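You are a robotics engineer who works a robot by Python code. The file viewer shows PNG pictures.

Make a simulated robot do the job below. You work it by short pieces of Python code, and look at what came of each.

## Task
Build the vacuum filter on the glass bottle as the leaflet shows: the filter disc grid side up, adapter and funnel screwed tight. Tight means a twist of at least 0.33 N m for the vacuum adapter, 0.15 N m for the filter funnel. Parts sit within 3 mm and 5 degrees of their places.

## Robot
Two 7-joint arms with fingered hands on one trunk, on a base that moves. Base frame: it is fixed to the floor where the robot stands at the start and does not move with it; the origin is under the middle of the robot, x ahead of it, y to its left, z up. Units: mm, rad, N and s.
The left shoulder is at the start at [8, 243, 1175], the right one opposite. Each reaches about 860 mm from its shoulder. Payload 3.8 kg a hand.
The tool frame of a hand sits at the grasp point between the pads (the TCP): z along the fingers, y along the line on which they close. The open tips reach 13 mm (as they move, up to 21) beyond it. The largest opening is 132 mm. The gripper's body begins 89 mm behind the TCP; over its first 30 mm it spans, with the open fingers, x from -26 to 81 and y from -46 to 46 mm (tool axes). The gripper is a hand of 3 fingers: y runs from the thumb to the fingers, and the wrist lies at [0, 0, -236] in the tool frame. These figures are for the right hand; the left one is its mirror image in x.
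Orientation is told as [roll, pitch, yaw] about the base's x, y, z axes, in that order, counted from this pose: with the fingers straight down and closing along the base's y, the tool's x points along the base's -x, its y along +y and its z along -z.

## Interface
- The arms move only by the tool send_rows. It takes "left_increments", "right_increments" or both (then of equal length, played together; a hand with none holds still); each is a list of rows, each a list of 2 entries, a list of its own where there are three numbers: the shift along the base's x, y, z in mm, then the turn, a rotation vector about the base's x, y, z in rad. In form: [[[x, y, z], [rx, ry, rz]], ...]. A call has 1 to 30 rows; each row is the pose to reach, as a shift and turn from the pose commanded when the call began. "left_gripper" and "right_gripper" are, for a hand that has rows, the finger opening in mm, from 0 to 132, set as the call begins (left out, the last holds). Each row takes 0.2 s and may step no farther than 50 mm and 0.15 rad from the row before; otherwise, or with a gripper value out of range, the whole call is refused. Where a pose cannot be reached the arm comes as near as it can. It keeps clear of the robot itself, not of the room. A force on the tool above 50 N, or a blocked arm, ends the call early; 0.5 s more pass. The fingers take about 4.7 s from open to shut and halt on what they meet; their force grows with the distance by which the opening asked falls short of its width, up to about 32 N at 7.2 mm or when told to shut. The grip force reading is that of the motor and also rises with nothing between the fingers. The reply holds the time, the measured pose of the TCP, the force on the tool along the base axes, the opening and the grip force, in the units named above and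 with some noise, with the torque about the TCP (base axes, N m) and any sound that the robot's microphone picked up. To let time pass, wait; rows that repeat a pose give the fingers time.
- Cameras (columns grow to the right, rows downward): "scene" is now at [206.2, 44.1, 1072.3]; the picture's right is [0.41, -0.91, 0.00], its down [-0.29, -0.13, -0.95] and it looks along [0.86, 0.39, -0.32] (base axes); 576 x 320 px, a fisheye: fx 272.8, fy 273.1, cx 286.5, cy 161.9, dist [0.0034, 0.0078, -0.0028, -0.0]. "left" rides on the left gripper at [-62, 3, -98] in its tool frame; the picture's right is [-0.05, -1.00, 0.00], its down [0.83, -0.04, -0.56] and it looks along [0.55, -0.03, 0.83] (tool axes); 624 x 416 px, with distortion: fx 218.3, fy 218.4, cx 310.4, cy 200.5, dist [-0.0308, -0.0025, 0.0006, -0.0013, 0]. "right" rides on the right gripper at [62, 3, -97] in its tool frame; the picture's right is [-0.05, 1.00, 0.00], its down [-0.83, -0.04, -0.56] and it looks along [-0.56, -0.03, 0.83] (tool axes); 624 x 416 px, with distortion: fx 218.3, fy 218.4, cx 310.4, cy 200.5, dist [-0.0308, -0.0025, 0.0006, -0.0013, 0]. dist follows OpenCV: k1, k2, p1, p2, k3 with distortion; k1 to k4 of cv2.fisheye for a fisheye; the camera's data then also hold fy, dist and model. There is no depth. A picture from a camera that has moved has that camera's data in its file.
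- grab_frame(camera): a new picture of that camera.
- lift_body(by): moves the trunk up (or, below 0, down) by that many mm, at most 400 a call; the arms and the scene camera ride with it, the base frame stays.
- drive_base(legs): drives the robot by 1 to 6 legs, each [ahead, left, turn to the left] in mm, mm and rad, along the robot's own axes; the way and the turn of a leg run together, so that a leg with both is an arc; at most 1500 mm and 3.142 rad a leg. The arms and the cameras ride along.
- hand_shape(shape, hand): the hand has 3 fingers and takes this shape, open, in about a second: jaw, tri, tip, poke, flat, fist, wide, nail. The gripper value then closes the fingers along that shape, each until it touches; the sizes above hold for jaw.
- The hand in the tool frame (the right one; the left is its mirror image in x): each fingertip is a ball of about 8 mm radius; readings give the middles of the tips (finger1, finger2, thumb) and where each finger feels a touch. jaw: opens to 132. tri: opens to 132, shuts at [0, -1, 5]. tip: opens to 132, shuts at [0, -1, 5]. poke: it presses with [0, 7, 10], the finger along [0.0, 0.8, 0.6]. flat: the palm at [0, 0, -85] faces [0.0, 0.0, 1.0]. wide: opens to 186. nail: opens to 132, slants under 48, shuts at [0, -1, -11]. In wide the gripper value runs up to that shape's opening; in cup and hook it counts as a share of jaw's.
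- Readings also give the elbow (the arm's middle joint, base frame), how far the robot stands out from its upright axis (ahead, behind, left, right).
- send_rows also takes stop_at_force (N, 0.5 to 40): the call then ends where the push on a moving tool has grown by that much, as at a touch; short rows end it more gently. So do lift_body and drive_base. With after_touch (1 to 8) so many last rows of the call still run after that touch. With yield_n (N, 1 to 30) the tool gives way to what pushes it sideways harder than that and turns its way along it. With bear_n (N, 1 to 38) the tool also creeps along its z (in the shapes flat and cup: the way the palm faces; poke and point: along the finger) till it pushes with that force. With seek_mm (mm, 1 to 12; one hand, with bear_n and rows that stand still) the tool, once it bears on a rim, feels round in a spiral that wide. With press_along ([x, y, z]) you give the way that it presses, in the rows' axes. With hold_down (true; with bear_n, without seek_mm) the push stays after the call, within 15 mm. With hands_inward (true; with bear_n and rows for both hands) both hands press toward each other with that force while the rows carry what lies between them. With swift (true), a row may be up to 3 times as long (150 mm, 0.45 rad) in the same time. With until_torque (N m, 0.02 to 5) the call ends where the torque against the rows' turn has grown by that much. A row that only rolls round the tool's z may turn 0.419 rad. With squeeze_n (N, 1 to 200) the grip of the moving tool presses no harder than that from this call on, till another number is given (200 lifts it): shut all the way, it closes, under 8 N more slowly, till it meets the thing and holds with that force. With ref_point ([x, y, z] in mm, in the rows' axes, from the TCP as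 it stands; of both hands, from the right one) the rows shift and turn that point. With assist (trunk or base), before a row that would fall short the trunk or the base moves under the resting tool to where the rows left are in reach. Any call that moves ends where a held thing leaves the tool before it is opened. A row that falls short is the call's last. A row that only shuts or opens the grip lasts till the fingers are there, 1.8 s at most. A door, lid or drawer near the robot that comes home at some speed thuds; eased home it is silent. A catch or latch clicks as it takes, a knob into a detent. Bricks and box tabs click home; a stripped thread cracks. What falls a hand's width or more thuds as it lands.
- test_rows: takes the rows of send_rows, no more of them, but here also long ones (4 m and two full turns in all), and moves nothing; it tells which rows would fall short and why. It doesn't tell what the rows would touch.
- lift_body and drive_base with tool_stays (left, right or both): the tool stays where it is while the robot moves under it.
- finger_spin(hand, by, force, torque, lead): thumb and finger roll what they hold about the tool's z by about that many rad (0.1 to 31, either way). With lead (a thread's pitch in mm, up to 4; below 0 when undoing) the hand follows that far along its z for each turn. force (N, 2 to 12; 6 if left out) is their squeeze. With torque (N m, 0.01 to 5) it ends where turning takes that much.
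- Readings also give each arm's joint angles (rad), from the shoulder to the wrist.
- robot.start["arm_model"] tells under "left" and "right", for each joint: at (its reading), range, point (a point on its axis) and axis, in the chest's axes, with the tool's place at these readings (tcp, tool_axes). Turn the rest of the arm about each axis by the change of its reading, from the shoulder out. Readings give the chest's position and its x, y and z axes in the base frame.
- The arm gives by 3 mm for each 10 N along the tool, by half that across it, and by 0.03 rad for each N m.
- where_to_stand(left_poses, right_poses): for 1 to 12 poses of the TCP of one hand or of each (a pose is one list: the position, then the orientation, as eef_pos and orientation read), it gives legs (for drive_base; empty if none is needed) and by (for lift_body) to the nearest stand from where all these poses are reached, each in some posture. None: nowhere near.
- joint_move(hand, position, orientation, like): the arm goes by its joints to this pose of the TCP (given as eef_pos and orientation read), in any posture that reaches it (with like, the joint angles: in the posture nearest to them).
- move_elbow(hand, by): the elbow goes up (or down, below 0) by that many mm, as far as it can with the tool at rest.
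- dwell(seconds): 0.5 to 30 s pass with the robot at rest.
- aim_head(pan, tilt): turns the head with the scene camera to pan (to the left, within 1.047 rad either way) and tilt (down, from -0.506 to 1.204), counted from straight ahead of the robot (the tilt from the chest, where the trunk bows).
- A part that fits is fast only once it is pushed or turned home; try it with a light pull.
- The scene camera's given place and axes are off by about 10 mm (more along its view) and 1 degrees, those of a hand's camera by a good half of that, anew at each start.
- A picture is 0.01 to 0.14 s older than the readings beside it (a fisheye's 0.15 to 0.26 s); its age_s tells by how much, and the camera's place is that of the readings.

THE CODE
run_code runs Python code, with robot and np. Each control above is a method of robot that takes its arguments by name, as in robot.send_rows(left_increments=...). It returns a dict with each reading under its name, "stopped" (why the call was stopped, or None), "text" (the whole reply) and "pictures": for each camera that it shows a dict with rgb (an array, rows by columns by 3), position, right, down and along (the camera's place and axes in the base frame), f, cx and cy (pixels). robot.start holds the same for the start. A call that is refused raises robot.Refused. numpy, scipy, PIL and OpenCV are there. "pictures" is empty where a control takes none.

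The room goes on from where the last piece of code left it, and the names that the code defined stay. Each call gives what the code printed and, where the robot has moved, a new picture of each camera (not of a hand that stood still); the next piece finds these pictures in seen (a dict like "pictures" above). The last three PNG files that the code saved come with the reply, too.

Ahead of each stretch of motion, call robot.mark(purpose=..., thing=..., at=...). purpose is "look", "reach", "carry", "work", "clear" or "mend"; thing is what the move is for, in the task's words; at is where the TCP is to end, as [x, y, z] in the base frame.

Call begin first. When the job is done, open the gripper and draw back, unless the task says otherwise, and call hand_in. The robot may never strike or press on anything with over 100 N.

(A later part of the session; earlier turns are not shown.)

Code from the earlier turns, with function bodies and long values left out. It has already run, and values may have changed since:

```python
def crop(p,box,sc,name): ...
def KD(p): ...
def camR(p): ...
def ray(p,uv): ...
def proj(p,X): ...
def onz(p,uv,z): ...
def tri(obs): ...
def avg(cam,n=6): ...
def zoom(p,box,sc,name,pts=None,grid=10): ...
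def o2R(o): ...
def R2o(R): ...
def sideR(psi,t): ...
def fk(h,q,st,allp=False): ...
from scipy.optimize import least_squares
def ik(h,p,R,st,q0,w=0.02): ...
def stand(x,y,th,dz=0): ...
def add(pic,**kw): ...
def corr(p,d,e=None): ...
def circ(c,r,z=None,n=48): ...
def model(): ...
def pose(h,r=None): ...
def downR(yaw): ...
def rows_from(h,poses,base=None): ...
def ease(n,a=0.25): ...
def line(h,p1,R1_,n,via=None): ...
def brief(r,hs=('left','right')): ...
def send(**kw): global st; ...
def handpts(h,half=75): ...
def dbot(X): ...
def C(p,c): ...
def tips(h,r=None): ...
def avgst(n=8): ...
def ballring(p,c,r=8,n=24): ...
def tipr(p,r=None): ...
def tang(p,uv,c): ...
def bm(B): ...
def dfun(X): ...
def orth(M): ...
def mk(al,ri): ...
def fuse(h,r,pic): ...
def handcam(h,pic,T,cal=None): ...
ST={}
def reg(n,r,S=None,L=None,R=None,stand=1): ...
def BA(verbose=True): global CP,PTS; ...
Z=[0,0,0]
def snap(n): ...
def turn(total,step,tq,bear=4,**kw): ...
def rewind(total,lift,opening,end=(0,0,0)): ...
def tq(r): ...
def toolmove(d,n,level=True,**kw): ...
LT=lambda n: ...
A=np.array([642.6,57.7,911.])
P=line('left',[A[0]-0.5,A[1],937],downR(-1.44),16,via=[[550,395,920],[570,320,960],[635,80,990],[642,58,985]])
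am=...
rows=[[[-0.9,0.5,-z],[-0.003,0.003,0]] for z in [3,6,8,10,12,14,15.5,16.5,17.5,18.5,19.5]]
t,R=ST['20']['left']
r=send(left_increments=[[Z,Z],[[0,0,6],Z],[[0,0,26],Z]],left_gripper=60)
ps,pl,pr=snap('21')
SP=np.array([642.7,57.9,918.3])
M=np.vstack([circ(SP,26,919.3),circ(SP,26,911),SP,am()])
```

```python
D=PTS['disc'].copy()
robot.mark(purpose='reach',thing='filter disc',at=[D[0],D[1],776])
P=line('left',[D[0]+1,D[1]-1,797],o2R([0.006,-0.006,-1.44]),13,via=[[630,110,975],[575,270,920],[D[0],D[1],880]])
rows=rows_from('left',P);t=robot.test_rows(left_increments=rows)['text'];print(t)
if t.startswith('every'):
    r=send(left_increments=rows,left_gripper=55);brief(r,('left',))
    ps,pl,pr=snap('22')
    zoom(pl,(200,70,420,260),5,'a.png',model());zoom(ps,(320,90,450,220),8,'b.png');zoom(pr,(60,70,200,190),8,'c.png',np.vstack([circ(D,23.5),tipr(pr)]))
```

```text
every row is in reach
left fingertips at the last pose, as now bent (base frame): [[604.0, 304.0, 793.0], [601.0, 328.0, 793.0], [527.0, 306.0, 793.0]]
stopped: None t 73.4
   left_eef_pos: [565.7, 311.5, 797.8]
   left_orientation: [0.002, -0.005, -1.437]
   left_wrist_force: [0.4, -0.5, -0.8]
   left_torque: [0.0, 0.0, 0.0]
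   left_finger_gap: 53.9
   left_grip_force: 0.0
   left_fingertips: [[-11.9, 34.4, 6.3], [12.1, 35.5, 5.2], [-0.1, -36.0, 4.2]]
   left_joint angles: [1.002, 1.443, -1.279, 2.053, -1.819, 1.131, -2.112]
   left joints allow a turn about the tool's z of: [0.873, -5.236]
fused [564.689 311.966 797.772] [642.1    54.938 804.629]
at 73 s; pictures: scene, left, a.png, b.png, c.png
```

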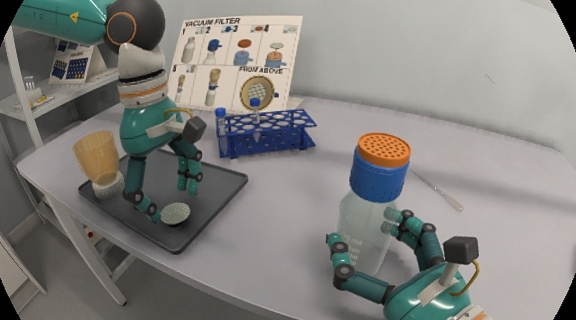

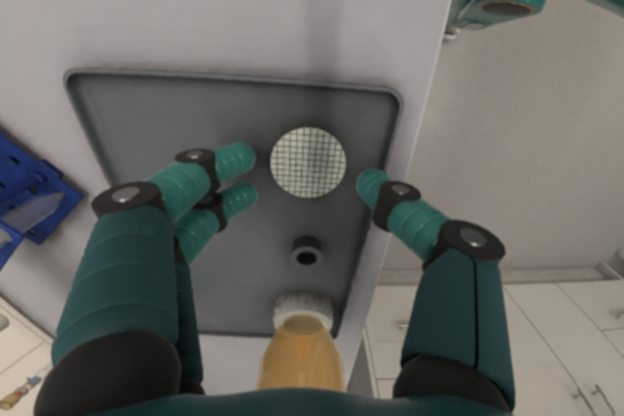

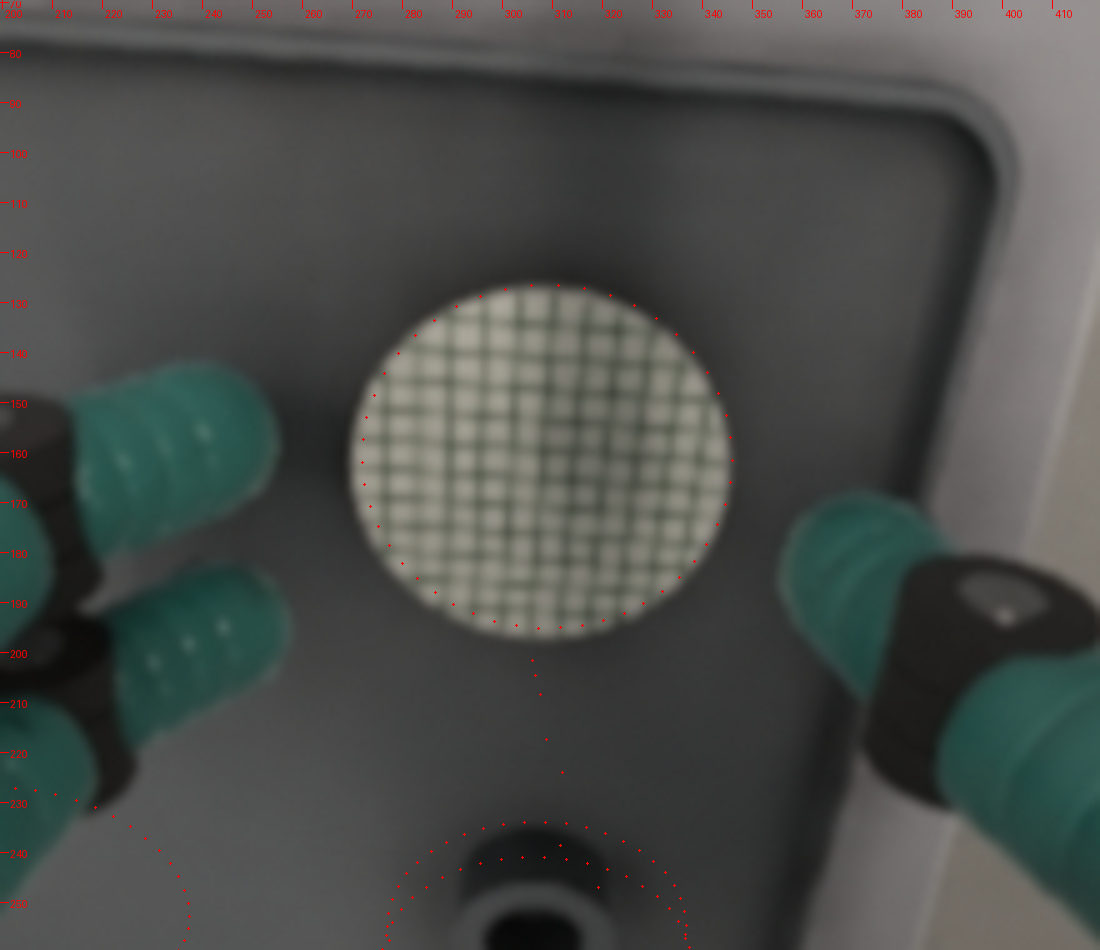

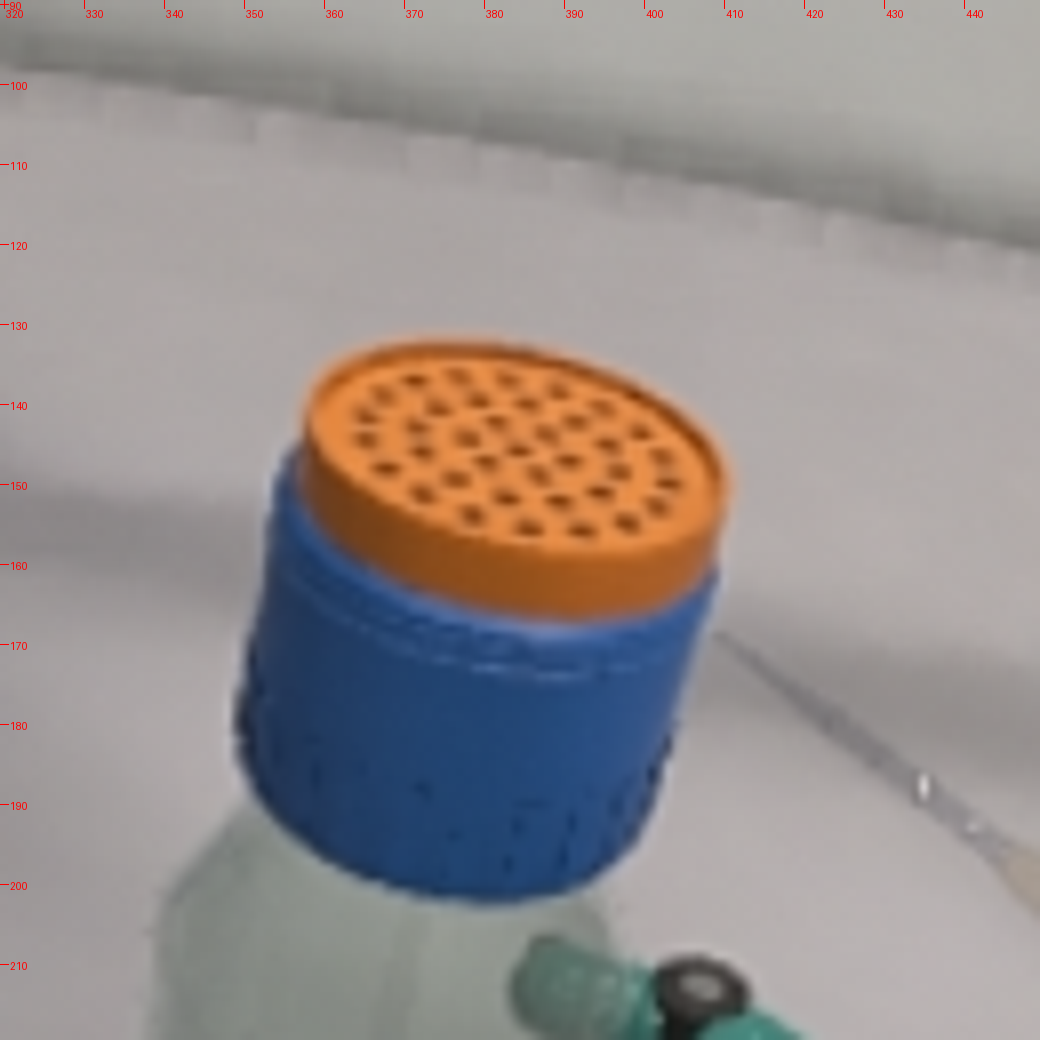

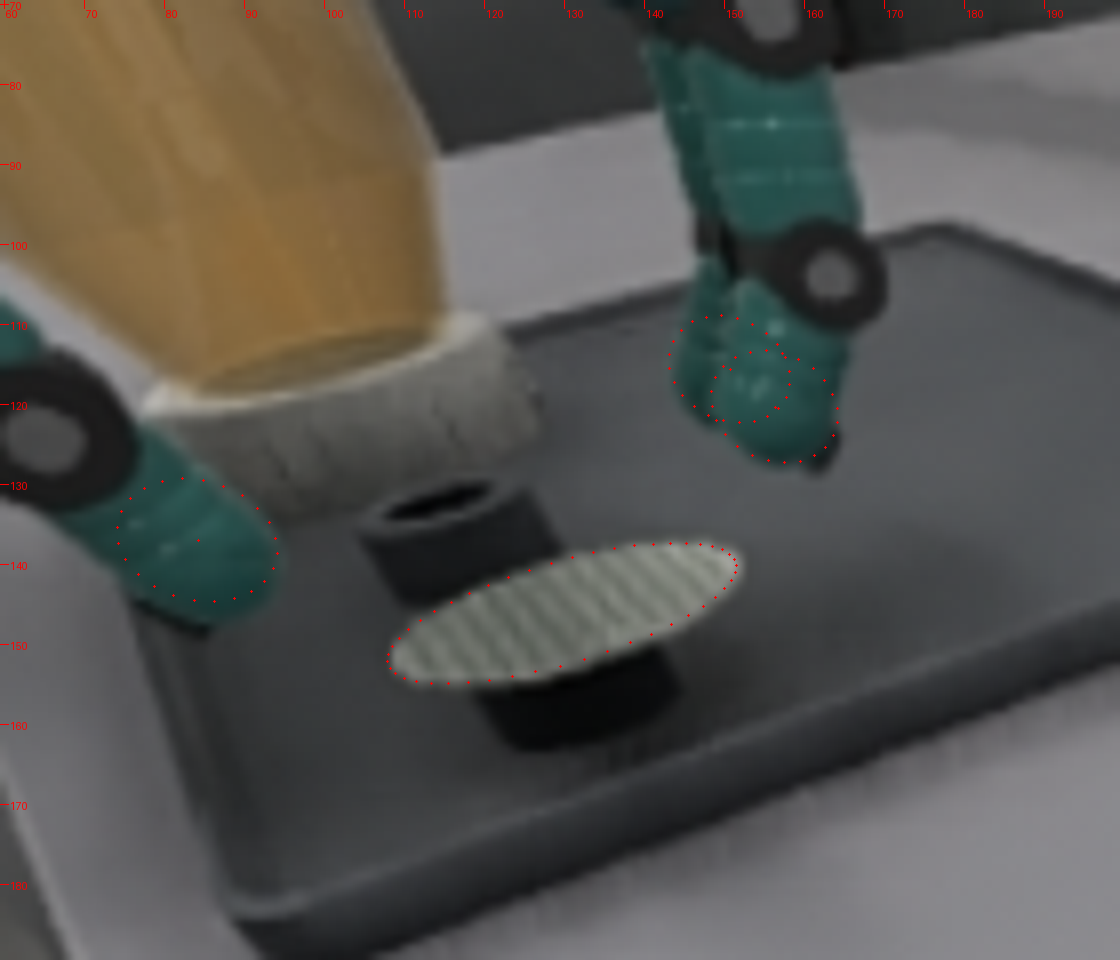

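```python
from scipy.ndimage import map_coordinates, gaussian_filter1d
def edgepts(p,c,r,feat,sign=-1,w=3.0,angs=None,ax=None):
    out=[];F=feat(p['rgb'].astype(float)/255)
    for a in (np.linspace(0,2*np.pi,72,endpoint=False) if angs is None else angs):
        rs=np.linspace(r-w,r+w,61);X=np.array(c)+np.outer(rs,[np.cos(a),np.sin(a),0]);u=proj(p,X)
        v=map_coordinates(F,[u[:,1],u[:,0]],order=3);g=gaussian_filter1d(v,3,order=1)*sign;i=np.argmax(g)
        if 3<i<57: out.append(u[i])
    return np.array(out)
def fitc(p,U,z):
    X=onz(p,U,z);f=least_squares(lambda x:np.hypot(X[:,0]-x[0],X[:,1]-x[1])-x[2],np.r_[X[:,:2].mean(0),24],loss='cauchy',f_scale=0.2)
    return f.x,np.median(abs(f.fun))
lum=lambda I:(I**2.2).mean(2)
p=LT('22');U=edgepts(p,[0,-0.7,27.3],24,lum);c,e=fitc(p,U,27.3);print(c,e,len(U))
assert abs(c[0])<3 and abs(c[1])<3
r=toolmove([c[0],c[1]-0.5,20.8],4,level=False);brief(r,('left',))
ps,pl,pr=snap('23')
p=LT('23');U=edgepts(p,[0,0.5,6.5],24,lum)
for z in (5,6.5,8): print(z,fitc(p,U,z))
zoom(p,(200,90,420,260),5,'a.png',circ([0,.5,6.5],24));zoom(pr,(70,110,190,180),10,'c.png',np.vstack([circ(D,23.5),tipr(pr)]));zoom(ps,(130,170,220,250),10,'b.png',np.vstack([circ(D,23.5),tipr(ps)]))
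```

```text
[ 0.753 -0.473 23.779] 0.09699736888178201 72
stopped: None t 74.5
   left_eef_pos: [565.1, 310.4, 777.1]
   left_orientation: [0.002, -0.005, -1.437]
   left_wrist_force: [0.3, 0.3, -0.1]
   left_torque: [-0.02, -0.05, -0.03]
   left_finger_gap: 53.9
   left_grip_force: 0.0
   left_fingertips: [[-11.9, 34.4, 6.3], [12.1, 35.5, 5.2], [-0.1, -36.0, 4.2]]
   left_joint angles: [0.974, 1.408, -1.295, 2.016, -1.857, 1.105, -2.108]
   left joints allow a turn about the tool's z of: [0.873, -5.236]
fused [564.671 311.473 776.778] [642.099  54.939 804.63 ]
5 (array([ 0.079, -0.425, 23.468]), np.float64(0.09172032288706511))
6.5 (array([ 0.907, -0.449, 23.803]), np.float64(0.09301075213095267))
8 (array([ 1.735, -0.474, 24.137]), np.float64(0.09422933847089787))
at 75 s; pictures: scene, left, a.png, c.png, b.png
```

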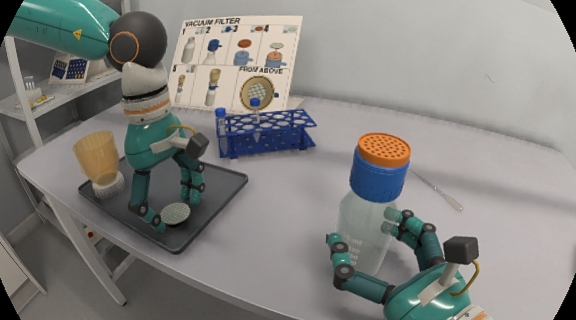

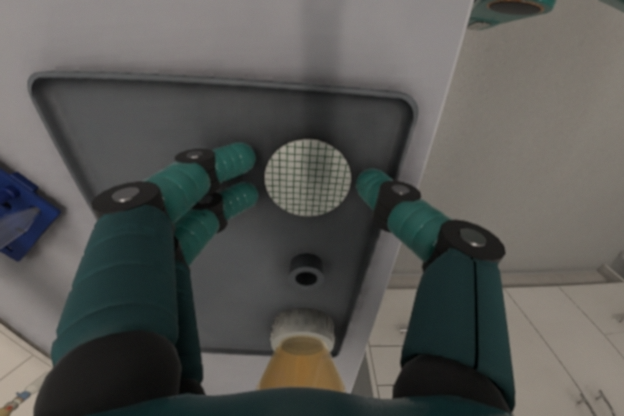

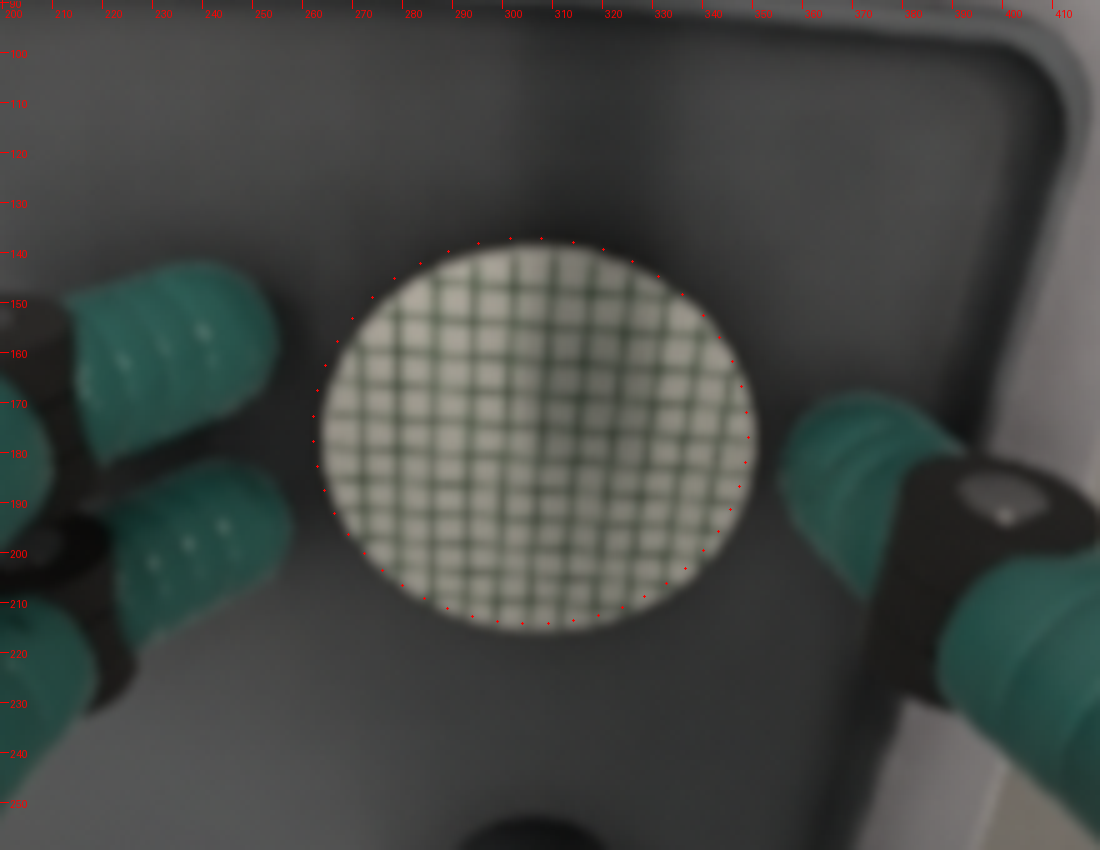

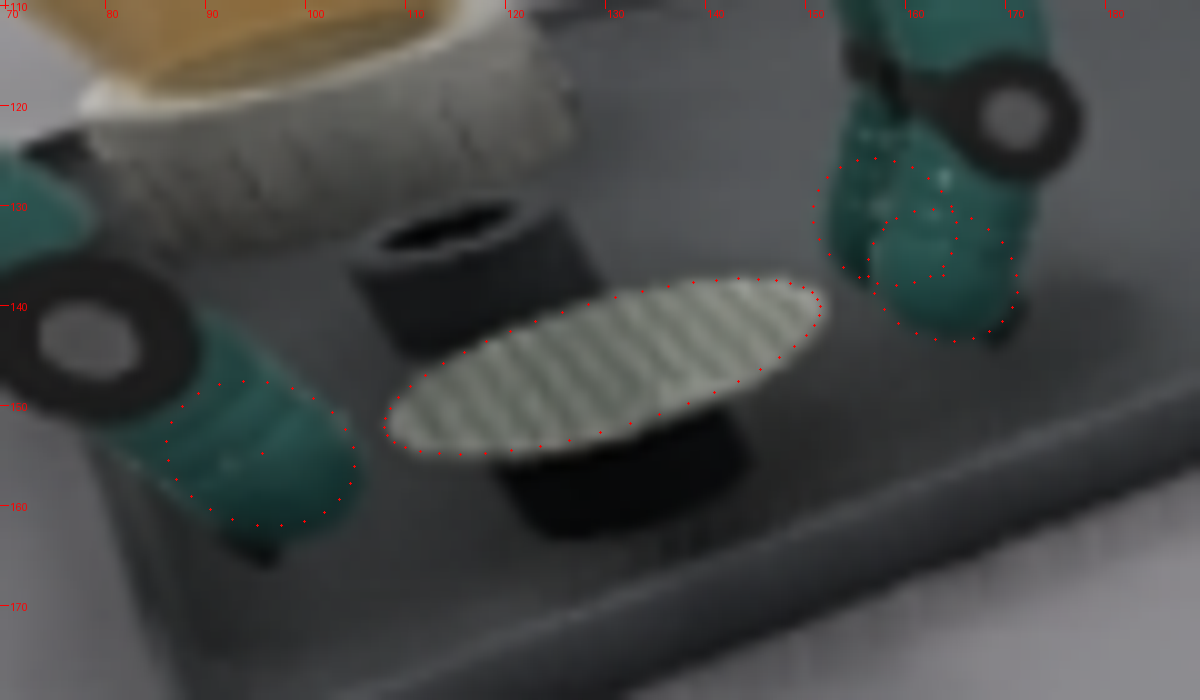

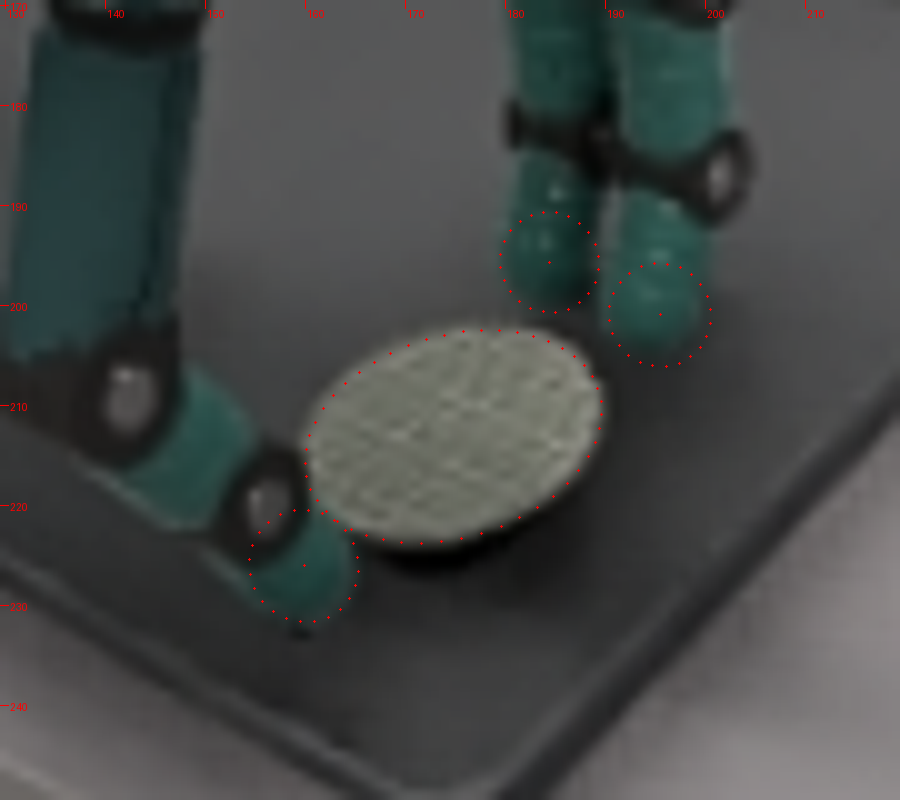

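```python
r=send(left_increments=[[Z,Z]]*2,left_gripper=0,squeeze_n=3);brief(r,('left',))
ps,pl,pr=snap('24')
p=LT('24');U=edgepts(p,[0,0,6.5],24,lum)
for z in (5,6.5,8): print(z,fitc(p,U,z))
zoom(p,(200,90,420,260),5,'a.png');zoom(pr,(70,110,190,180),10,'c.png');zoom(ps,(130,170,220,250),10,'b.png')
```

```text
stopped: None t 75.7
   left_eef_pos: [565.0, 310.4, 777.6]
   left_orientation: [0.002, -0.005, -1.437]
   left_wrist_force: [-0.3, -0.2, 0.1]
   left_mean force: [-0.06, 0.02, 0.13]
   left_torque: [0.01, -0.02, -0.02]
   left_finger_gap: 40.5
   left_grip_force: 3.0
   left_fingertips: [[-11.9, 28.3, 5.6], [11.8, 29.3, 5.1], [-0.2, -30.0, 4.0]]
   left_touch: [[-8.1, 21.9, 4.2], [10.0, 23.5, 5.1], [1.8, -23.1, 6.1]]
   left_joint angles: [0.974, 1.408, -1.295, 2.018, -1.857, 1.105, -2.108]
   left joints allow a turn about the tool's z of: [0.873, -5.236]
fused [564.584 311.532 777.233] [642.082  54.954 804.632]
5 (array([ 0.327,  1.145, 23.525]), np.float64(0.16245548998680448))
6.5 (array([ 1.159,  1.143, 23.86 ]), np.float64(0.16474976598545155))
8 (array([ 1.99 ,  1.141, 24.196]), np.float64(0.1670432005687239))
at 76 s; pictures: scene, left, a.png, c.png, b.png
```

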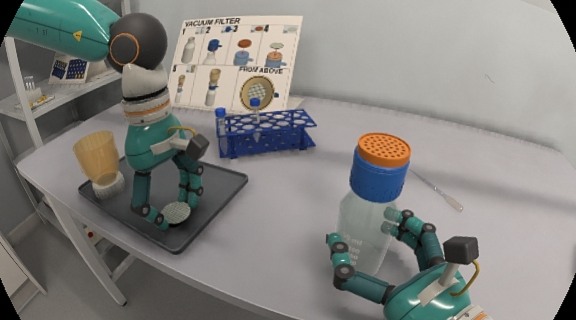

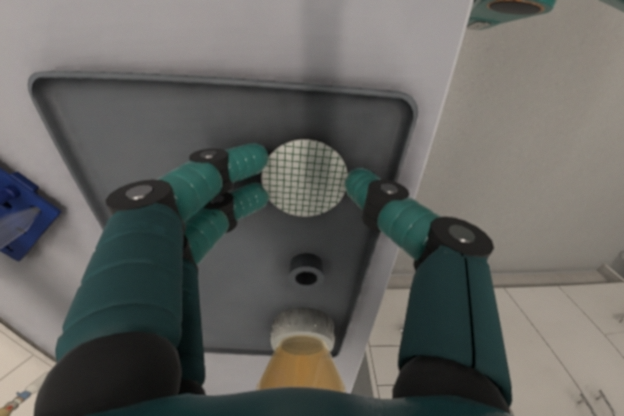

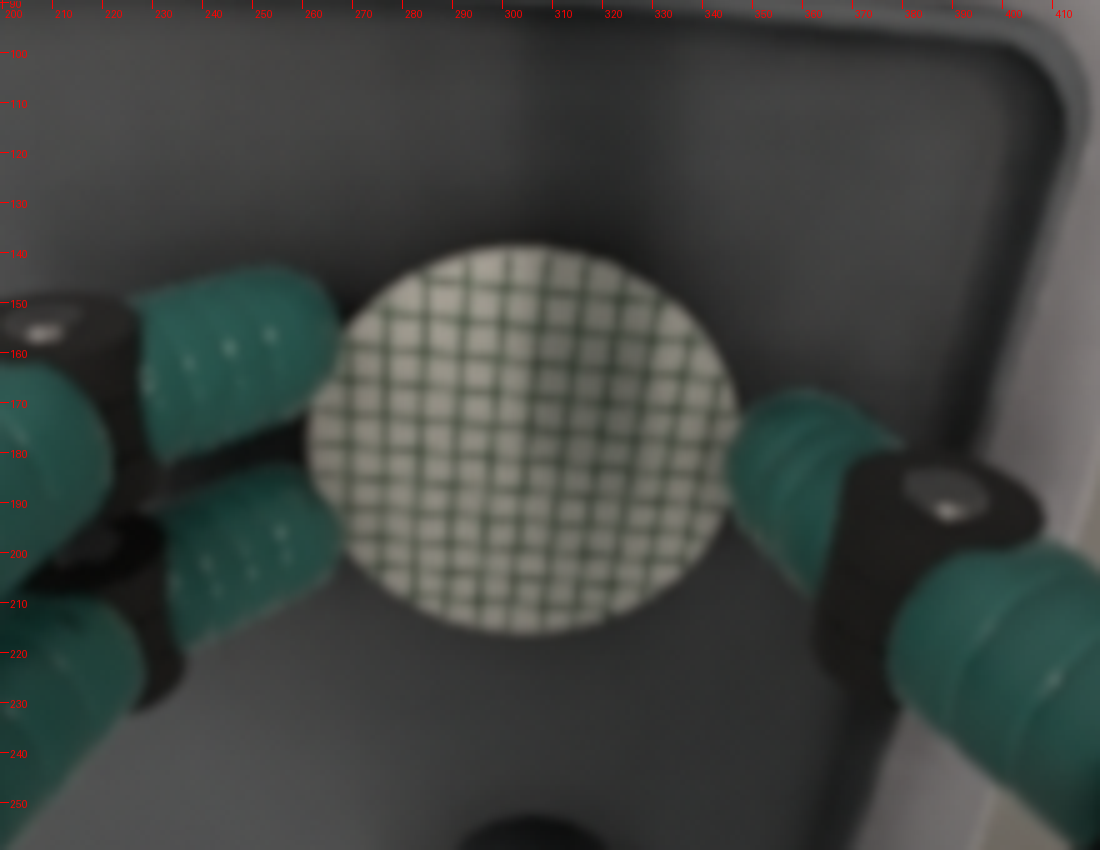

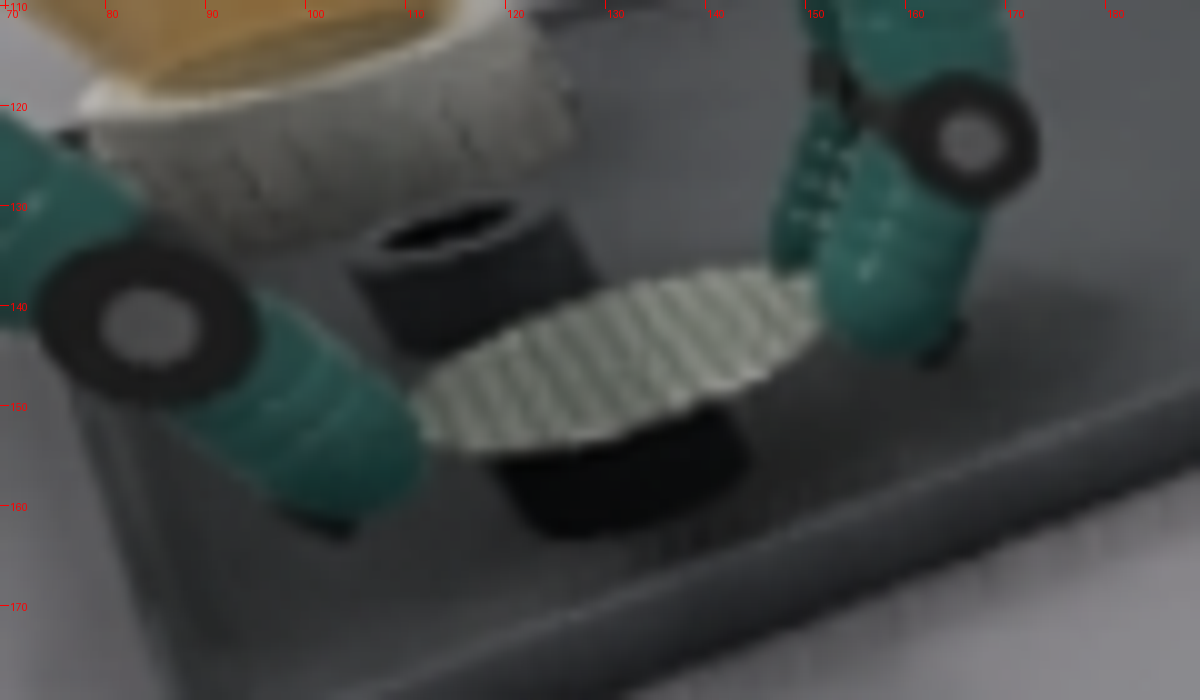

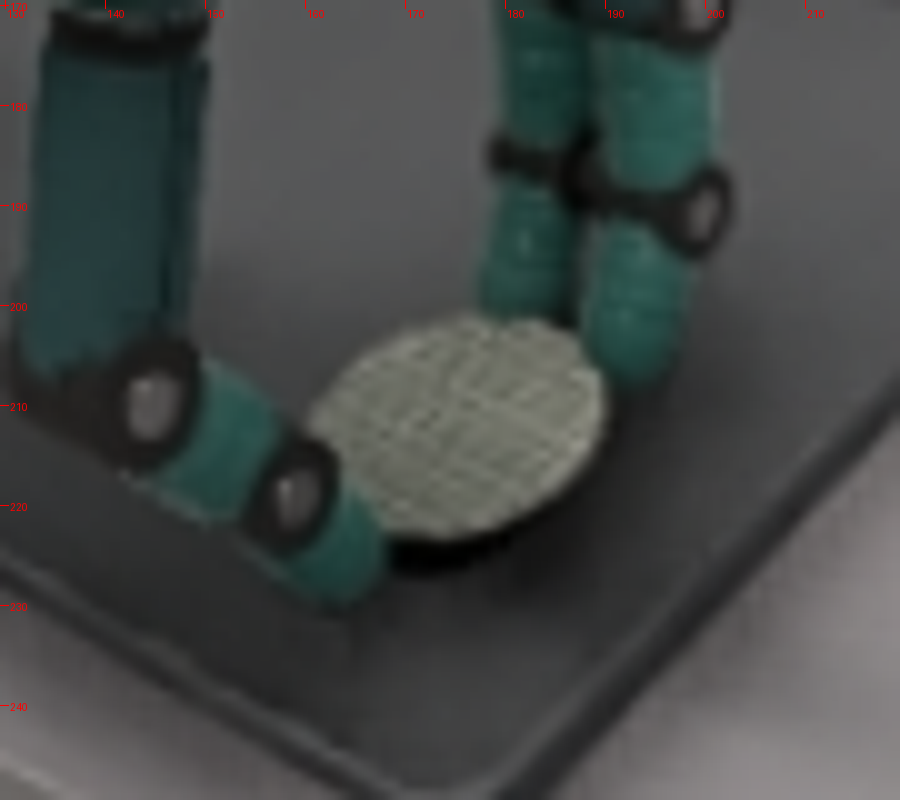

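```python
robot.mark(purpose='carry',thing='filter disc',at=[641.7,57.5,930])
P=line('left',[640.6,58,938],o2R([0.0,-0.003,-1.44]),17,via=[[565,311,900],[570,290,960],[633,85,990],[641,58,985]])
rows=rows_from('left',P);t=robot.test_rows(left_increments=rows)['text'];print(t)
if t.startswith('every'):
    r=send(left_increments=rows);brief(r,('left',))
    ps,pl,pr=snap('25')
    t,R=ST['25']['left']
    M=np.vstack([circ([0.4,1.1,5.2],23.5)@R.T+t,circ(SP,26,919.3)])
    zoom(pl,(220,90,400,240),7,'a.png',M);zoom(ps,(330,100,440,200),10,'b.png',M)
```

```text
every row is in reach
left fingertips at the last pose, as now bent (base frame): [[669.0, 50.0, 932.0], [667.0, 74.0, 932.0], [610.0, 55.0, 933.0]]
stopped: stopped in row 4 (left hand): the held thing left the tool; the commanded pose is now the measured one t 76.7
   left_eef_pos: [565.0, 309.4, 812.2]
   left_orientation: [0.006, -0.007, -1.439]
   left_wrist_force: [0.9, -0.6, 0.6]
   left_torque: [-0.03, 0.03, 0.0]
   left_finger_gap: 28.9
   left_grip_force: 0.2
   left_fingertips: [[-11.5, 21.8, 5.9], [11.6, 23.8, 4.7], [-0.1, -23.4, 3.8]]
   left_joint angles: [1.014, 1.466, -1.258, 2.079, -1.794, 1.155, -2.108]
   left joints allow a turn about the tool's z of: [0.873, -5.061]
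   stopped in row 4 (left hand): the held thing left the tool; the commanded pose is now the measured one
fused [563.969 309.782 811.531] [642.105  54.981 804.677]
at 77 s; pictures: scene, left, a.png, b.png
```

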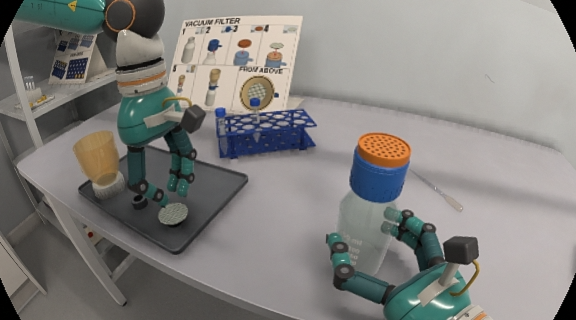

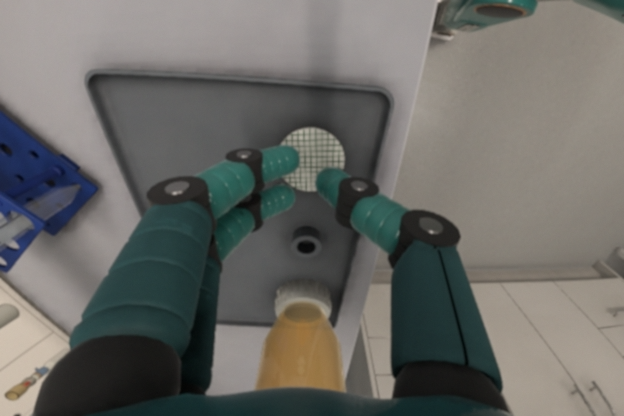

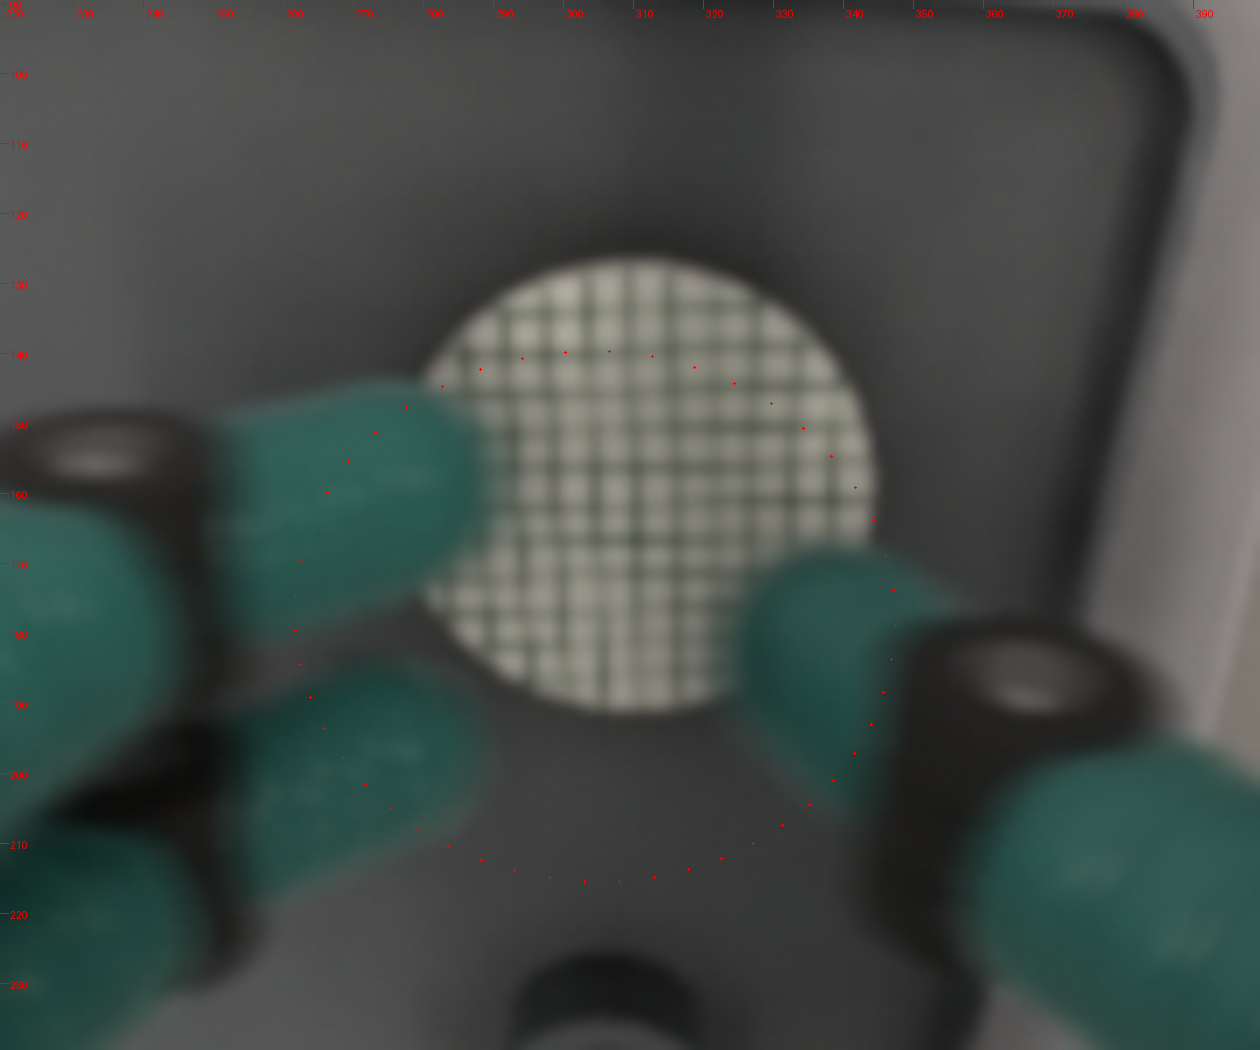

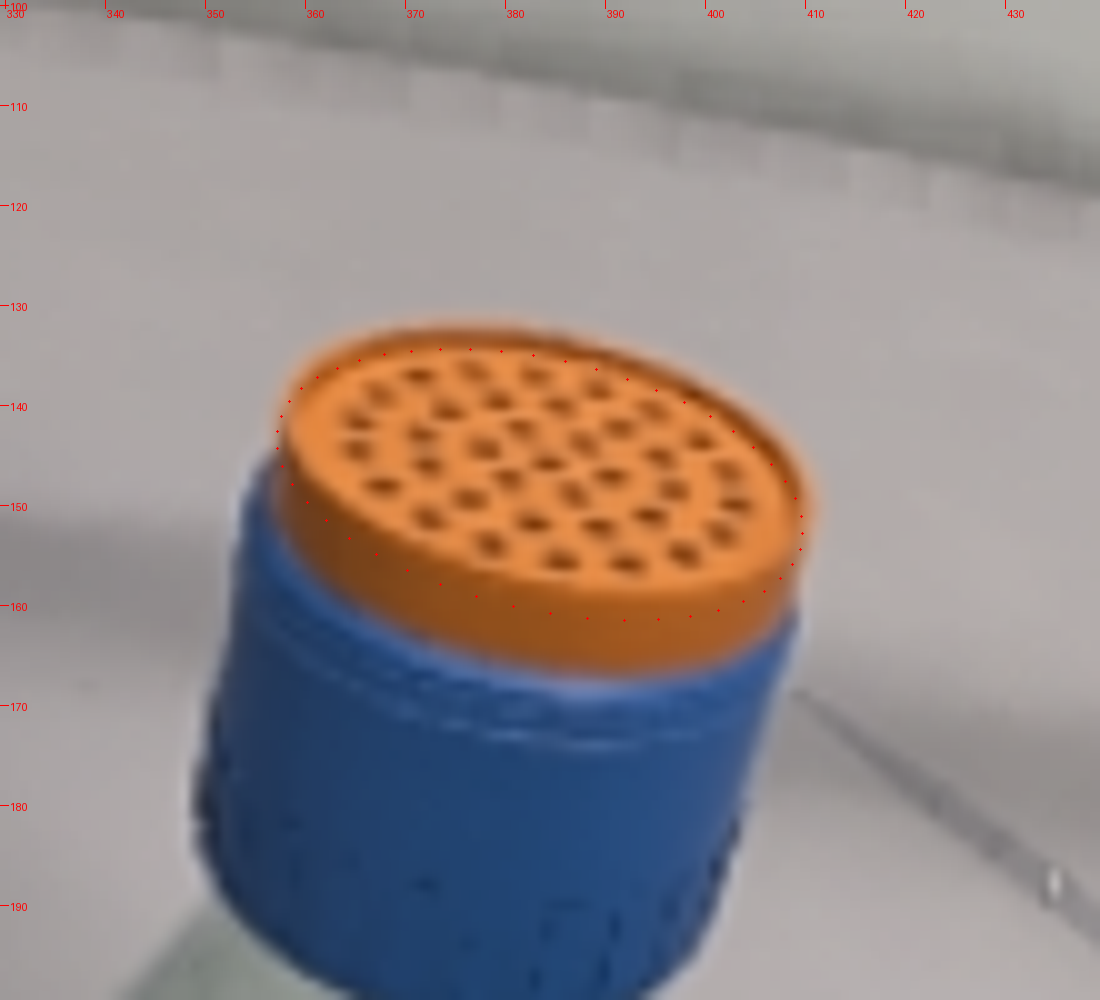

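```python
ps,pl,pr=snap('25')
print(onz(pl,(310.7,161),769.7))
c0=onz(pl,(310.7,161),769.7)
U=edgepts(pl,c0,23.7,lum);print(fitc(pl,U,769.7),len(U))
for n in ('22','23','25'):
    q=C(ST[n]['pics']['S'],'scene');print(n,fitc(q,edgepts(q,c0 if n=='25' else D,23.7,lum,w=5),769.7))
    q=handcam('right',ST[n]['pics']['R'],ST['25']['right']);print(n,fitc(q,edgepts(q,c0 if n=='25' else D,23.7,lum,w=7),769.7))
for n in ('22','23'):
    q=handcam('left',ST[n]['pics']['L'],ST[n]['left']);print(n,fitc(q,edgepts(q,D,23.7,lum),769.7))
zoom(pl,(220,90,400,240),6,'a.png',circ(c0,23.5));zoom(pr,(60,90,190,180),10,'c.png',circ(c0,23.5));zoom(ps,(130,170,220,250),10,'b.png',circ(c0,23.5))
```

```text
fused [563.967 309.774 811.531] [642.105  54.981 804.677]
[561.07  313.211 769.7  ]
(array([561.347, 313.762,  23.658]), np.float64(0.15214364315438011)) 72
22 (array([564.014, 313.004,  23.524]), np.float64(0.2838754934543424))
22 (array([563.908, 311.843,  23.673]), np.float64(0.4252180399870156))
23 (array([563.985, 312.856,  23.519]), np.float64(0.277100312817792))
23 (array([563.823, 311.75 ,  23.657]), np.float64(0.5383464360897019))
25 (array([561.489, 314.681,  23.568]), np.float64(0.2571853817441472))
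25 (array([561.512, 313.458,  23.751]), np.float64(0.5672728158774429))
22 (array([564.156, 312.891,  23.912]), np.float64(0.07480226787025757))
23 (array([564.054, 312.591,  23.897]), np.float64(0.08002670068868767))
at 77 s; pictures: a.png, c.png, b.png
```

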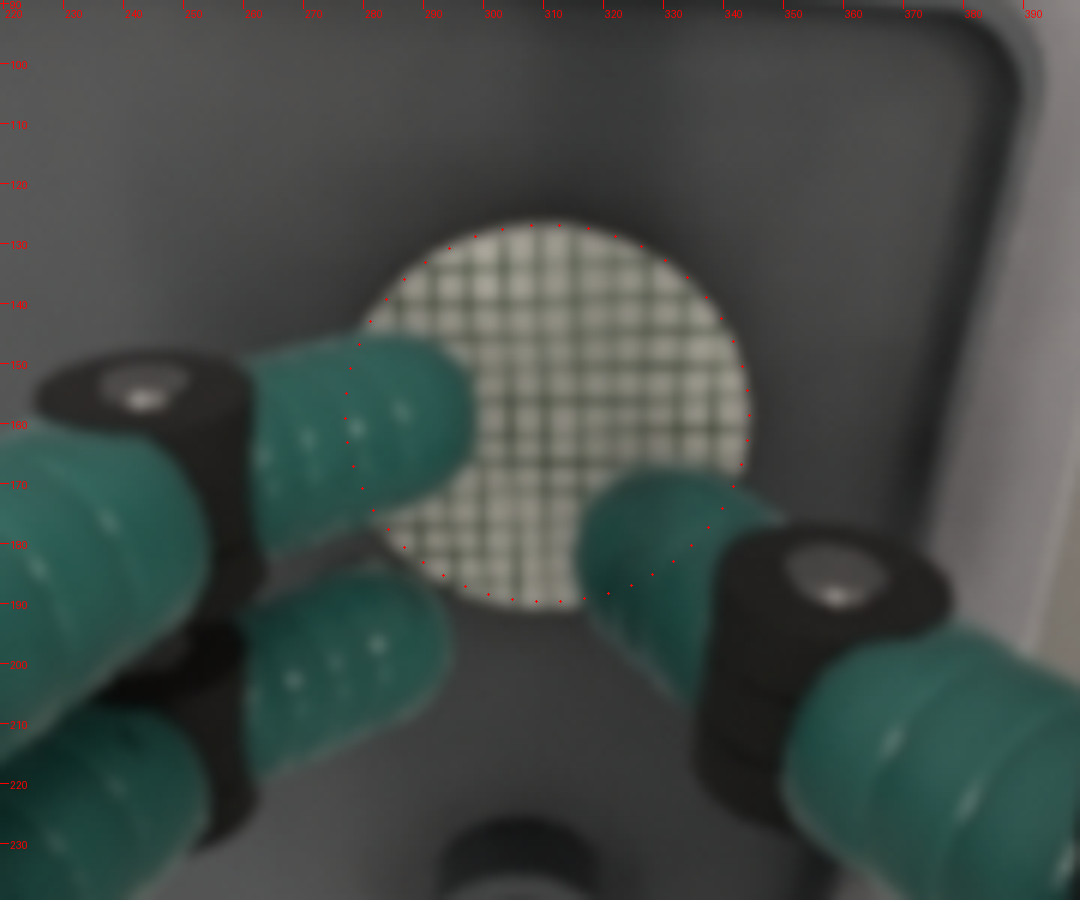

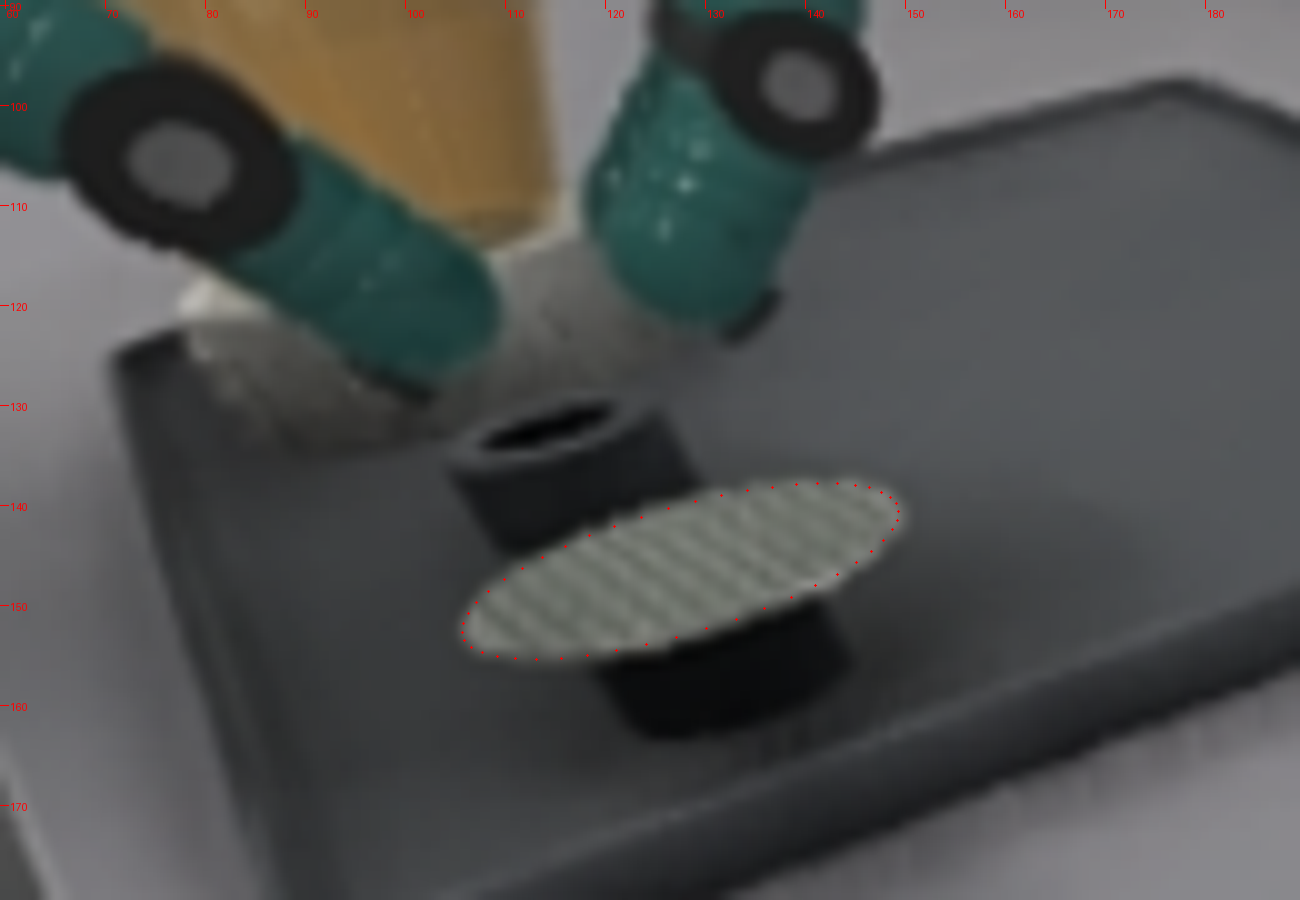

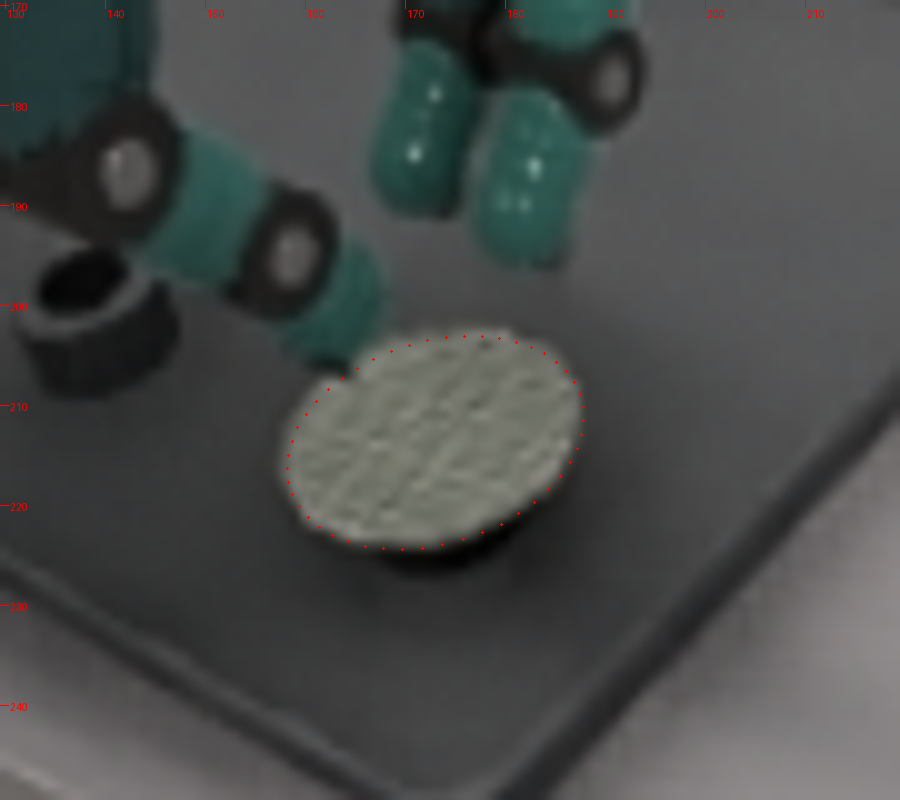

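```python
robot.mark(purpose='mend',thing='filter disc',at=[560.7,313.7,773])
t=ST['25']['left'][0];w=np.array([560.7,313.6,773.0])-t;print(w)
rows=[[Z,Z]]+[[[w[0]*a,w[1]*a,w[2]*k],[-0.003*a,0.003*a,0]] for a,k in [(0.4,0.1),(0.7,0.25),(1,0.45),(1,0.65),(1,0.85),(1,1)]]
r=send(left_increments=rows,left_gripper=54);brief(r,('left',))
ps,pl,pr=snap('26')
p=LT('26');U=edgepts(p,[0,0.5,2.5],24,lum)
for z in (1,2.5,4): print(z,fitc(p,U,z))
zoom(p,(200,90,420,260),5,'a.png');zoom(pr,(70,110,190,180),10,'c.png',tipr(pr));zoom(ps,(130,170,220,250),10,'b.png',tipr(ps))
```

```text
[ -3.267   3.826 -38.531]
stopped: None t 79.8
   left_eef_pos: [561.6, 314.0, 773.8]
   left_orientation: [0.003, -0.005, -1.437]
   left_wrist_force: [-0.2, 0.6, 0.3]
   left_torque: [0.01, -0.04, 0.01]
   left_finger_gap: 53.6
   left_grip_force: 0.1
   left_fingertips: [[-11.1, 34.8, 5.8], [12.0, 35.7, 5.6], [-0.6, -36.8, 4.0]]
   left_joint angles: [0.955, 1.415, -1.286, 2.021, -1.864, 1.098, -2.112]
   left joints allow a turn about the tool's z of: [0.873, -5.236]
fused [560.447 314.62  773.274] [642.099  54.939 804.63 ]
1 (array([-2.086,  0.322, 23.176]), np.float64(0.08897274599019411))
2.5 (array([-1.257,  0.308, 23.519]), np.float64(0.0900612431288419))
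4 (array([-0.428,  0.294, 23.862]), np.float64(0.0911469234496618))
at 80 s; pictures: scene, left, a.png, c.png, b.png
```

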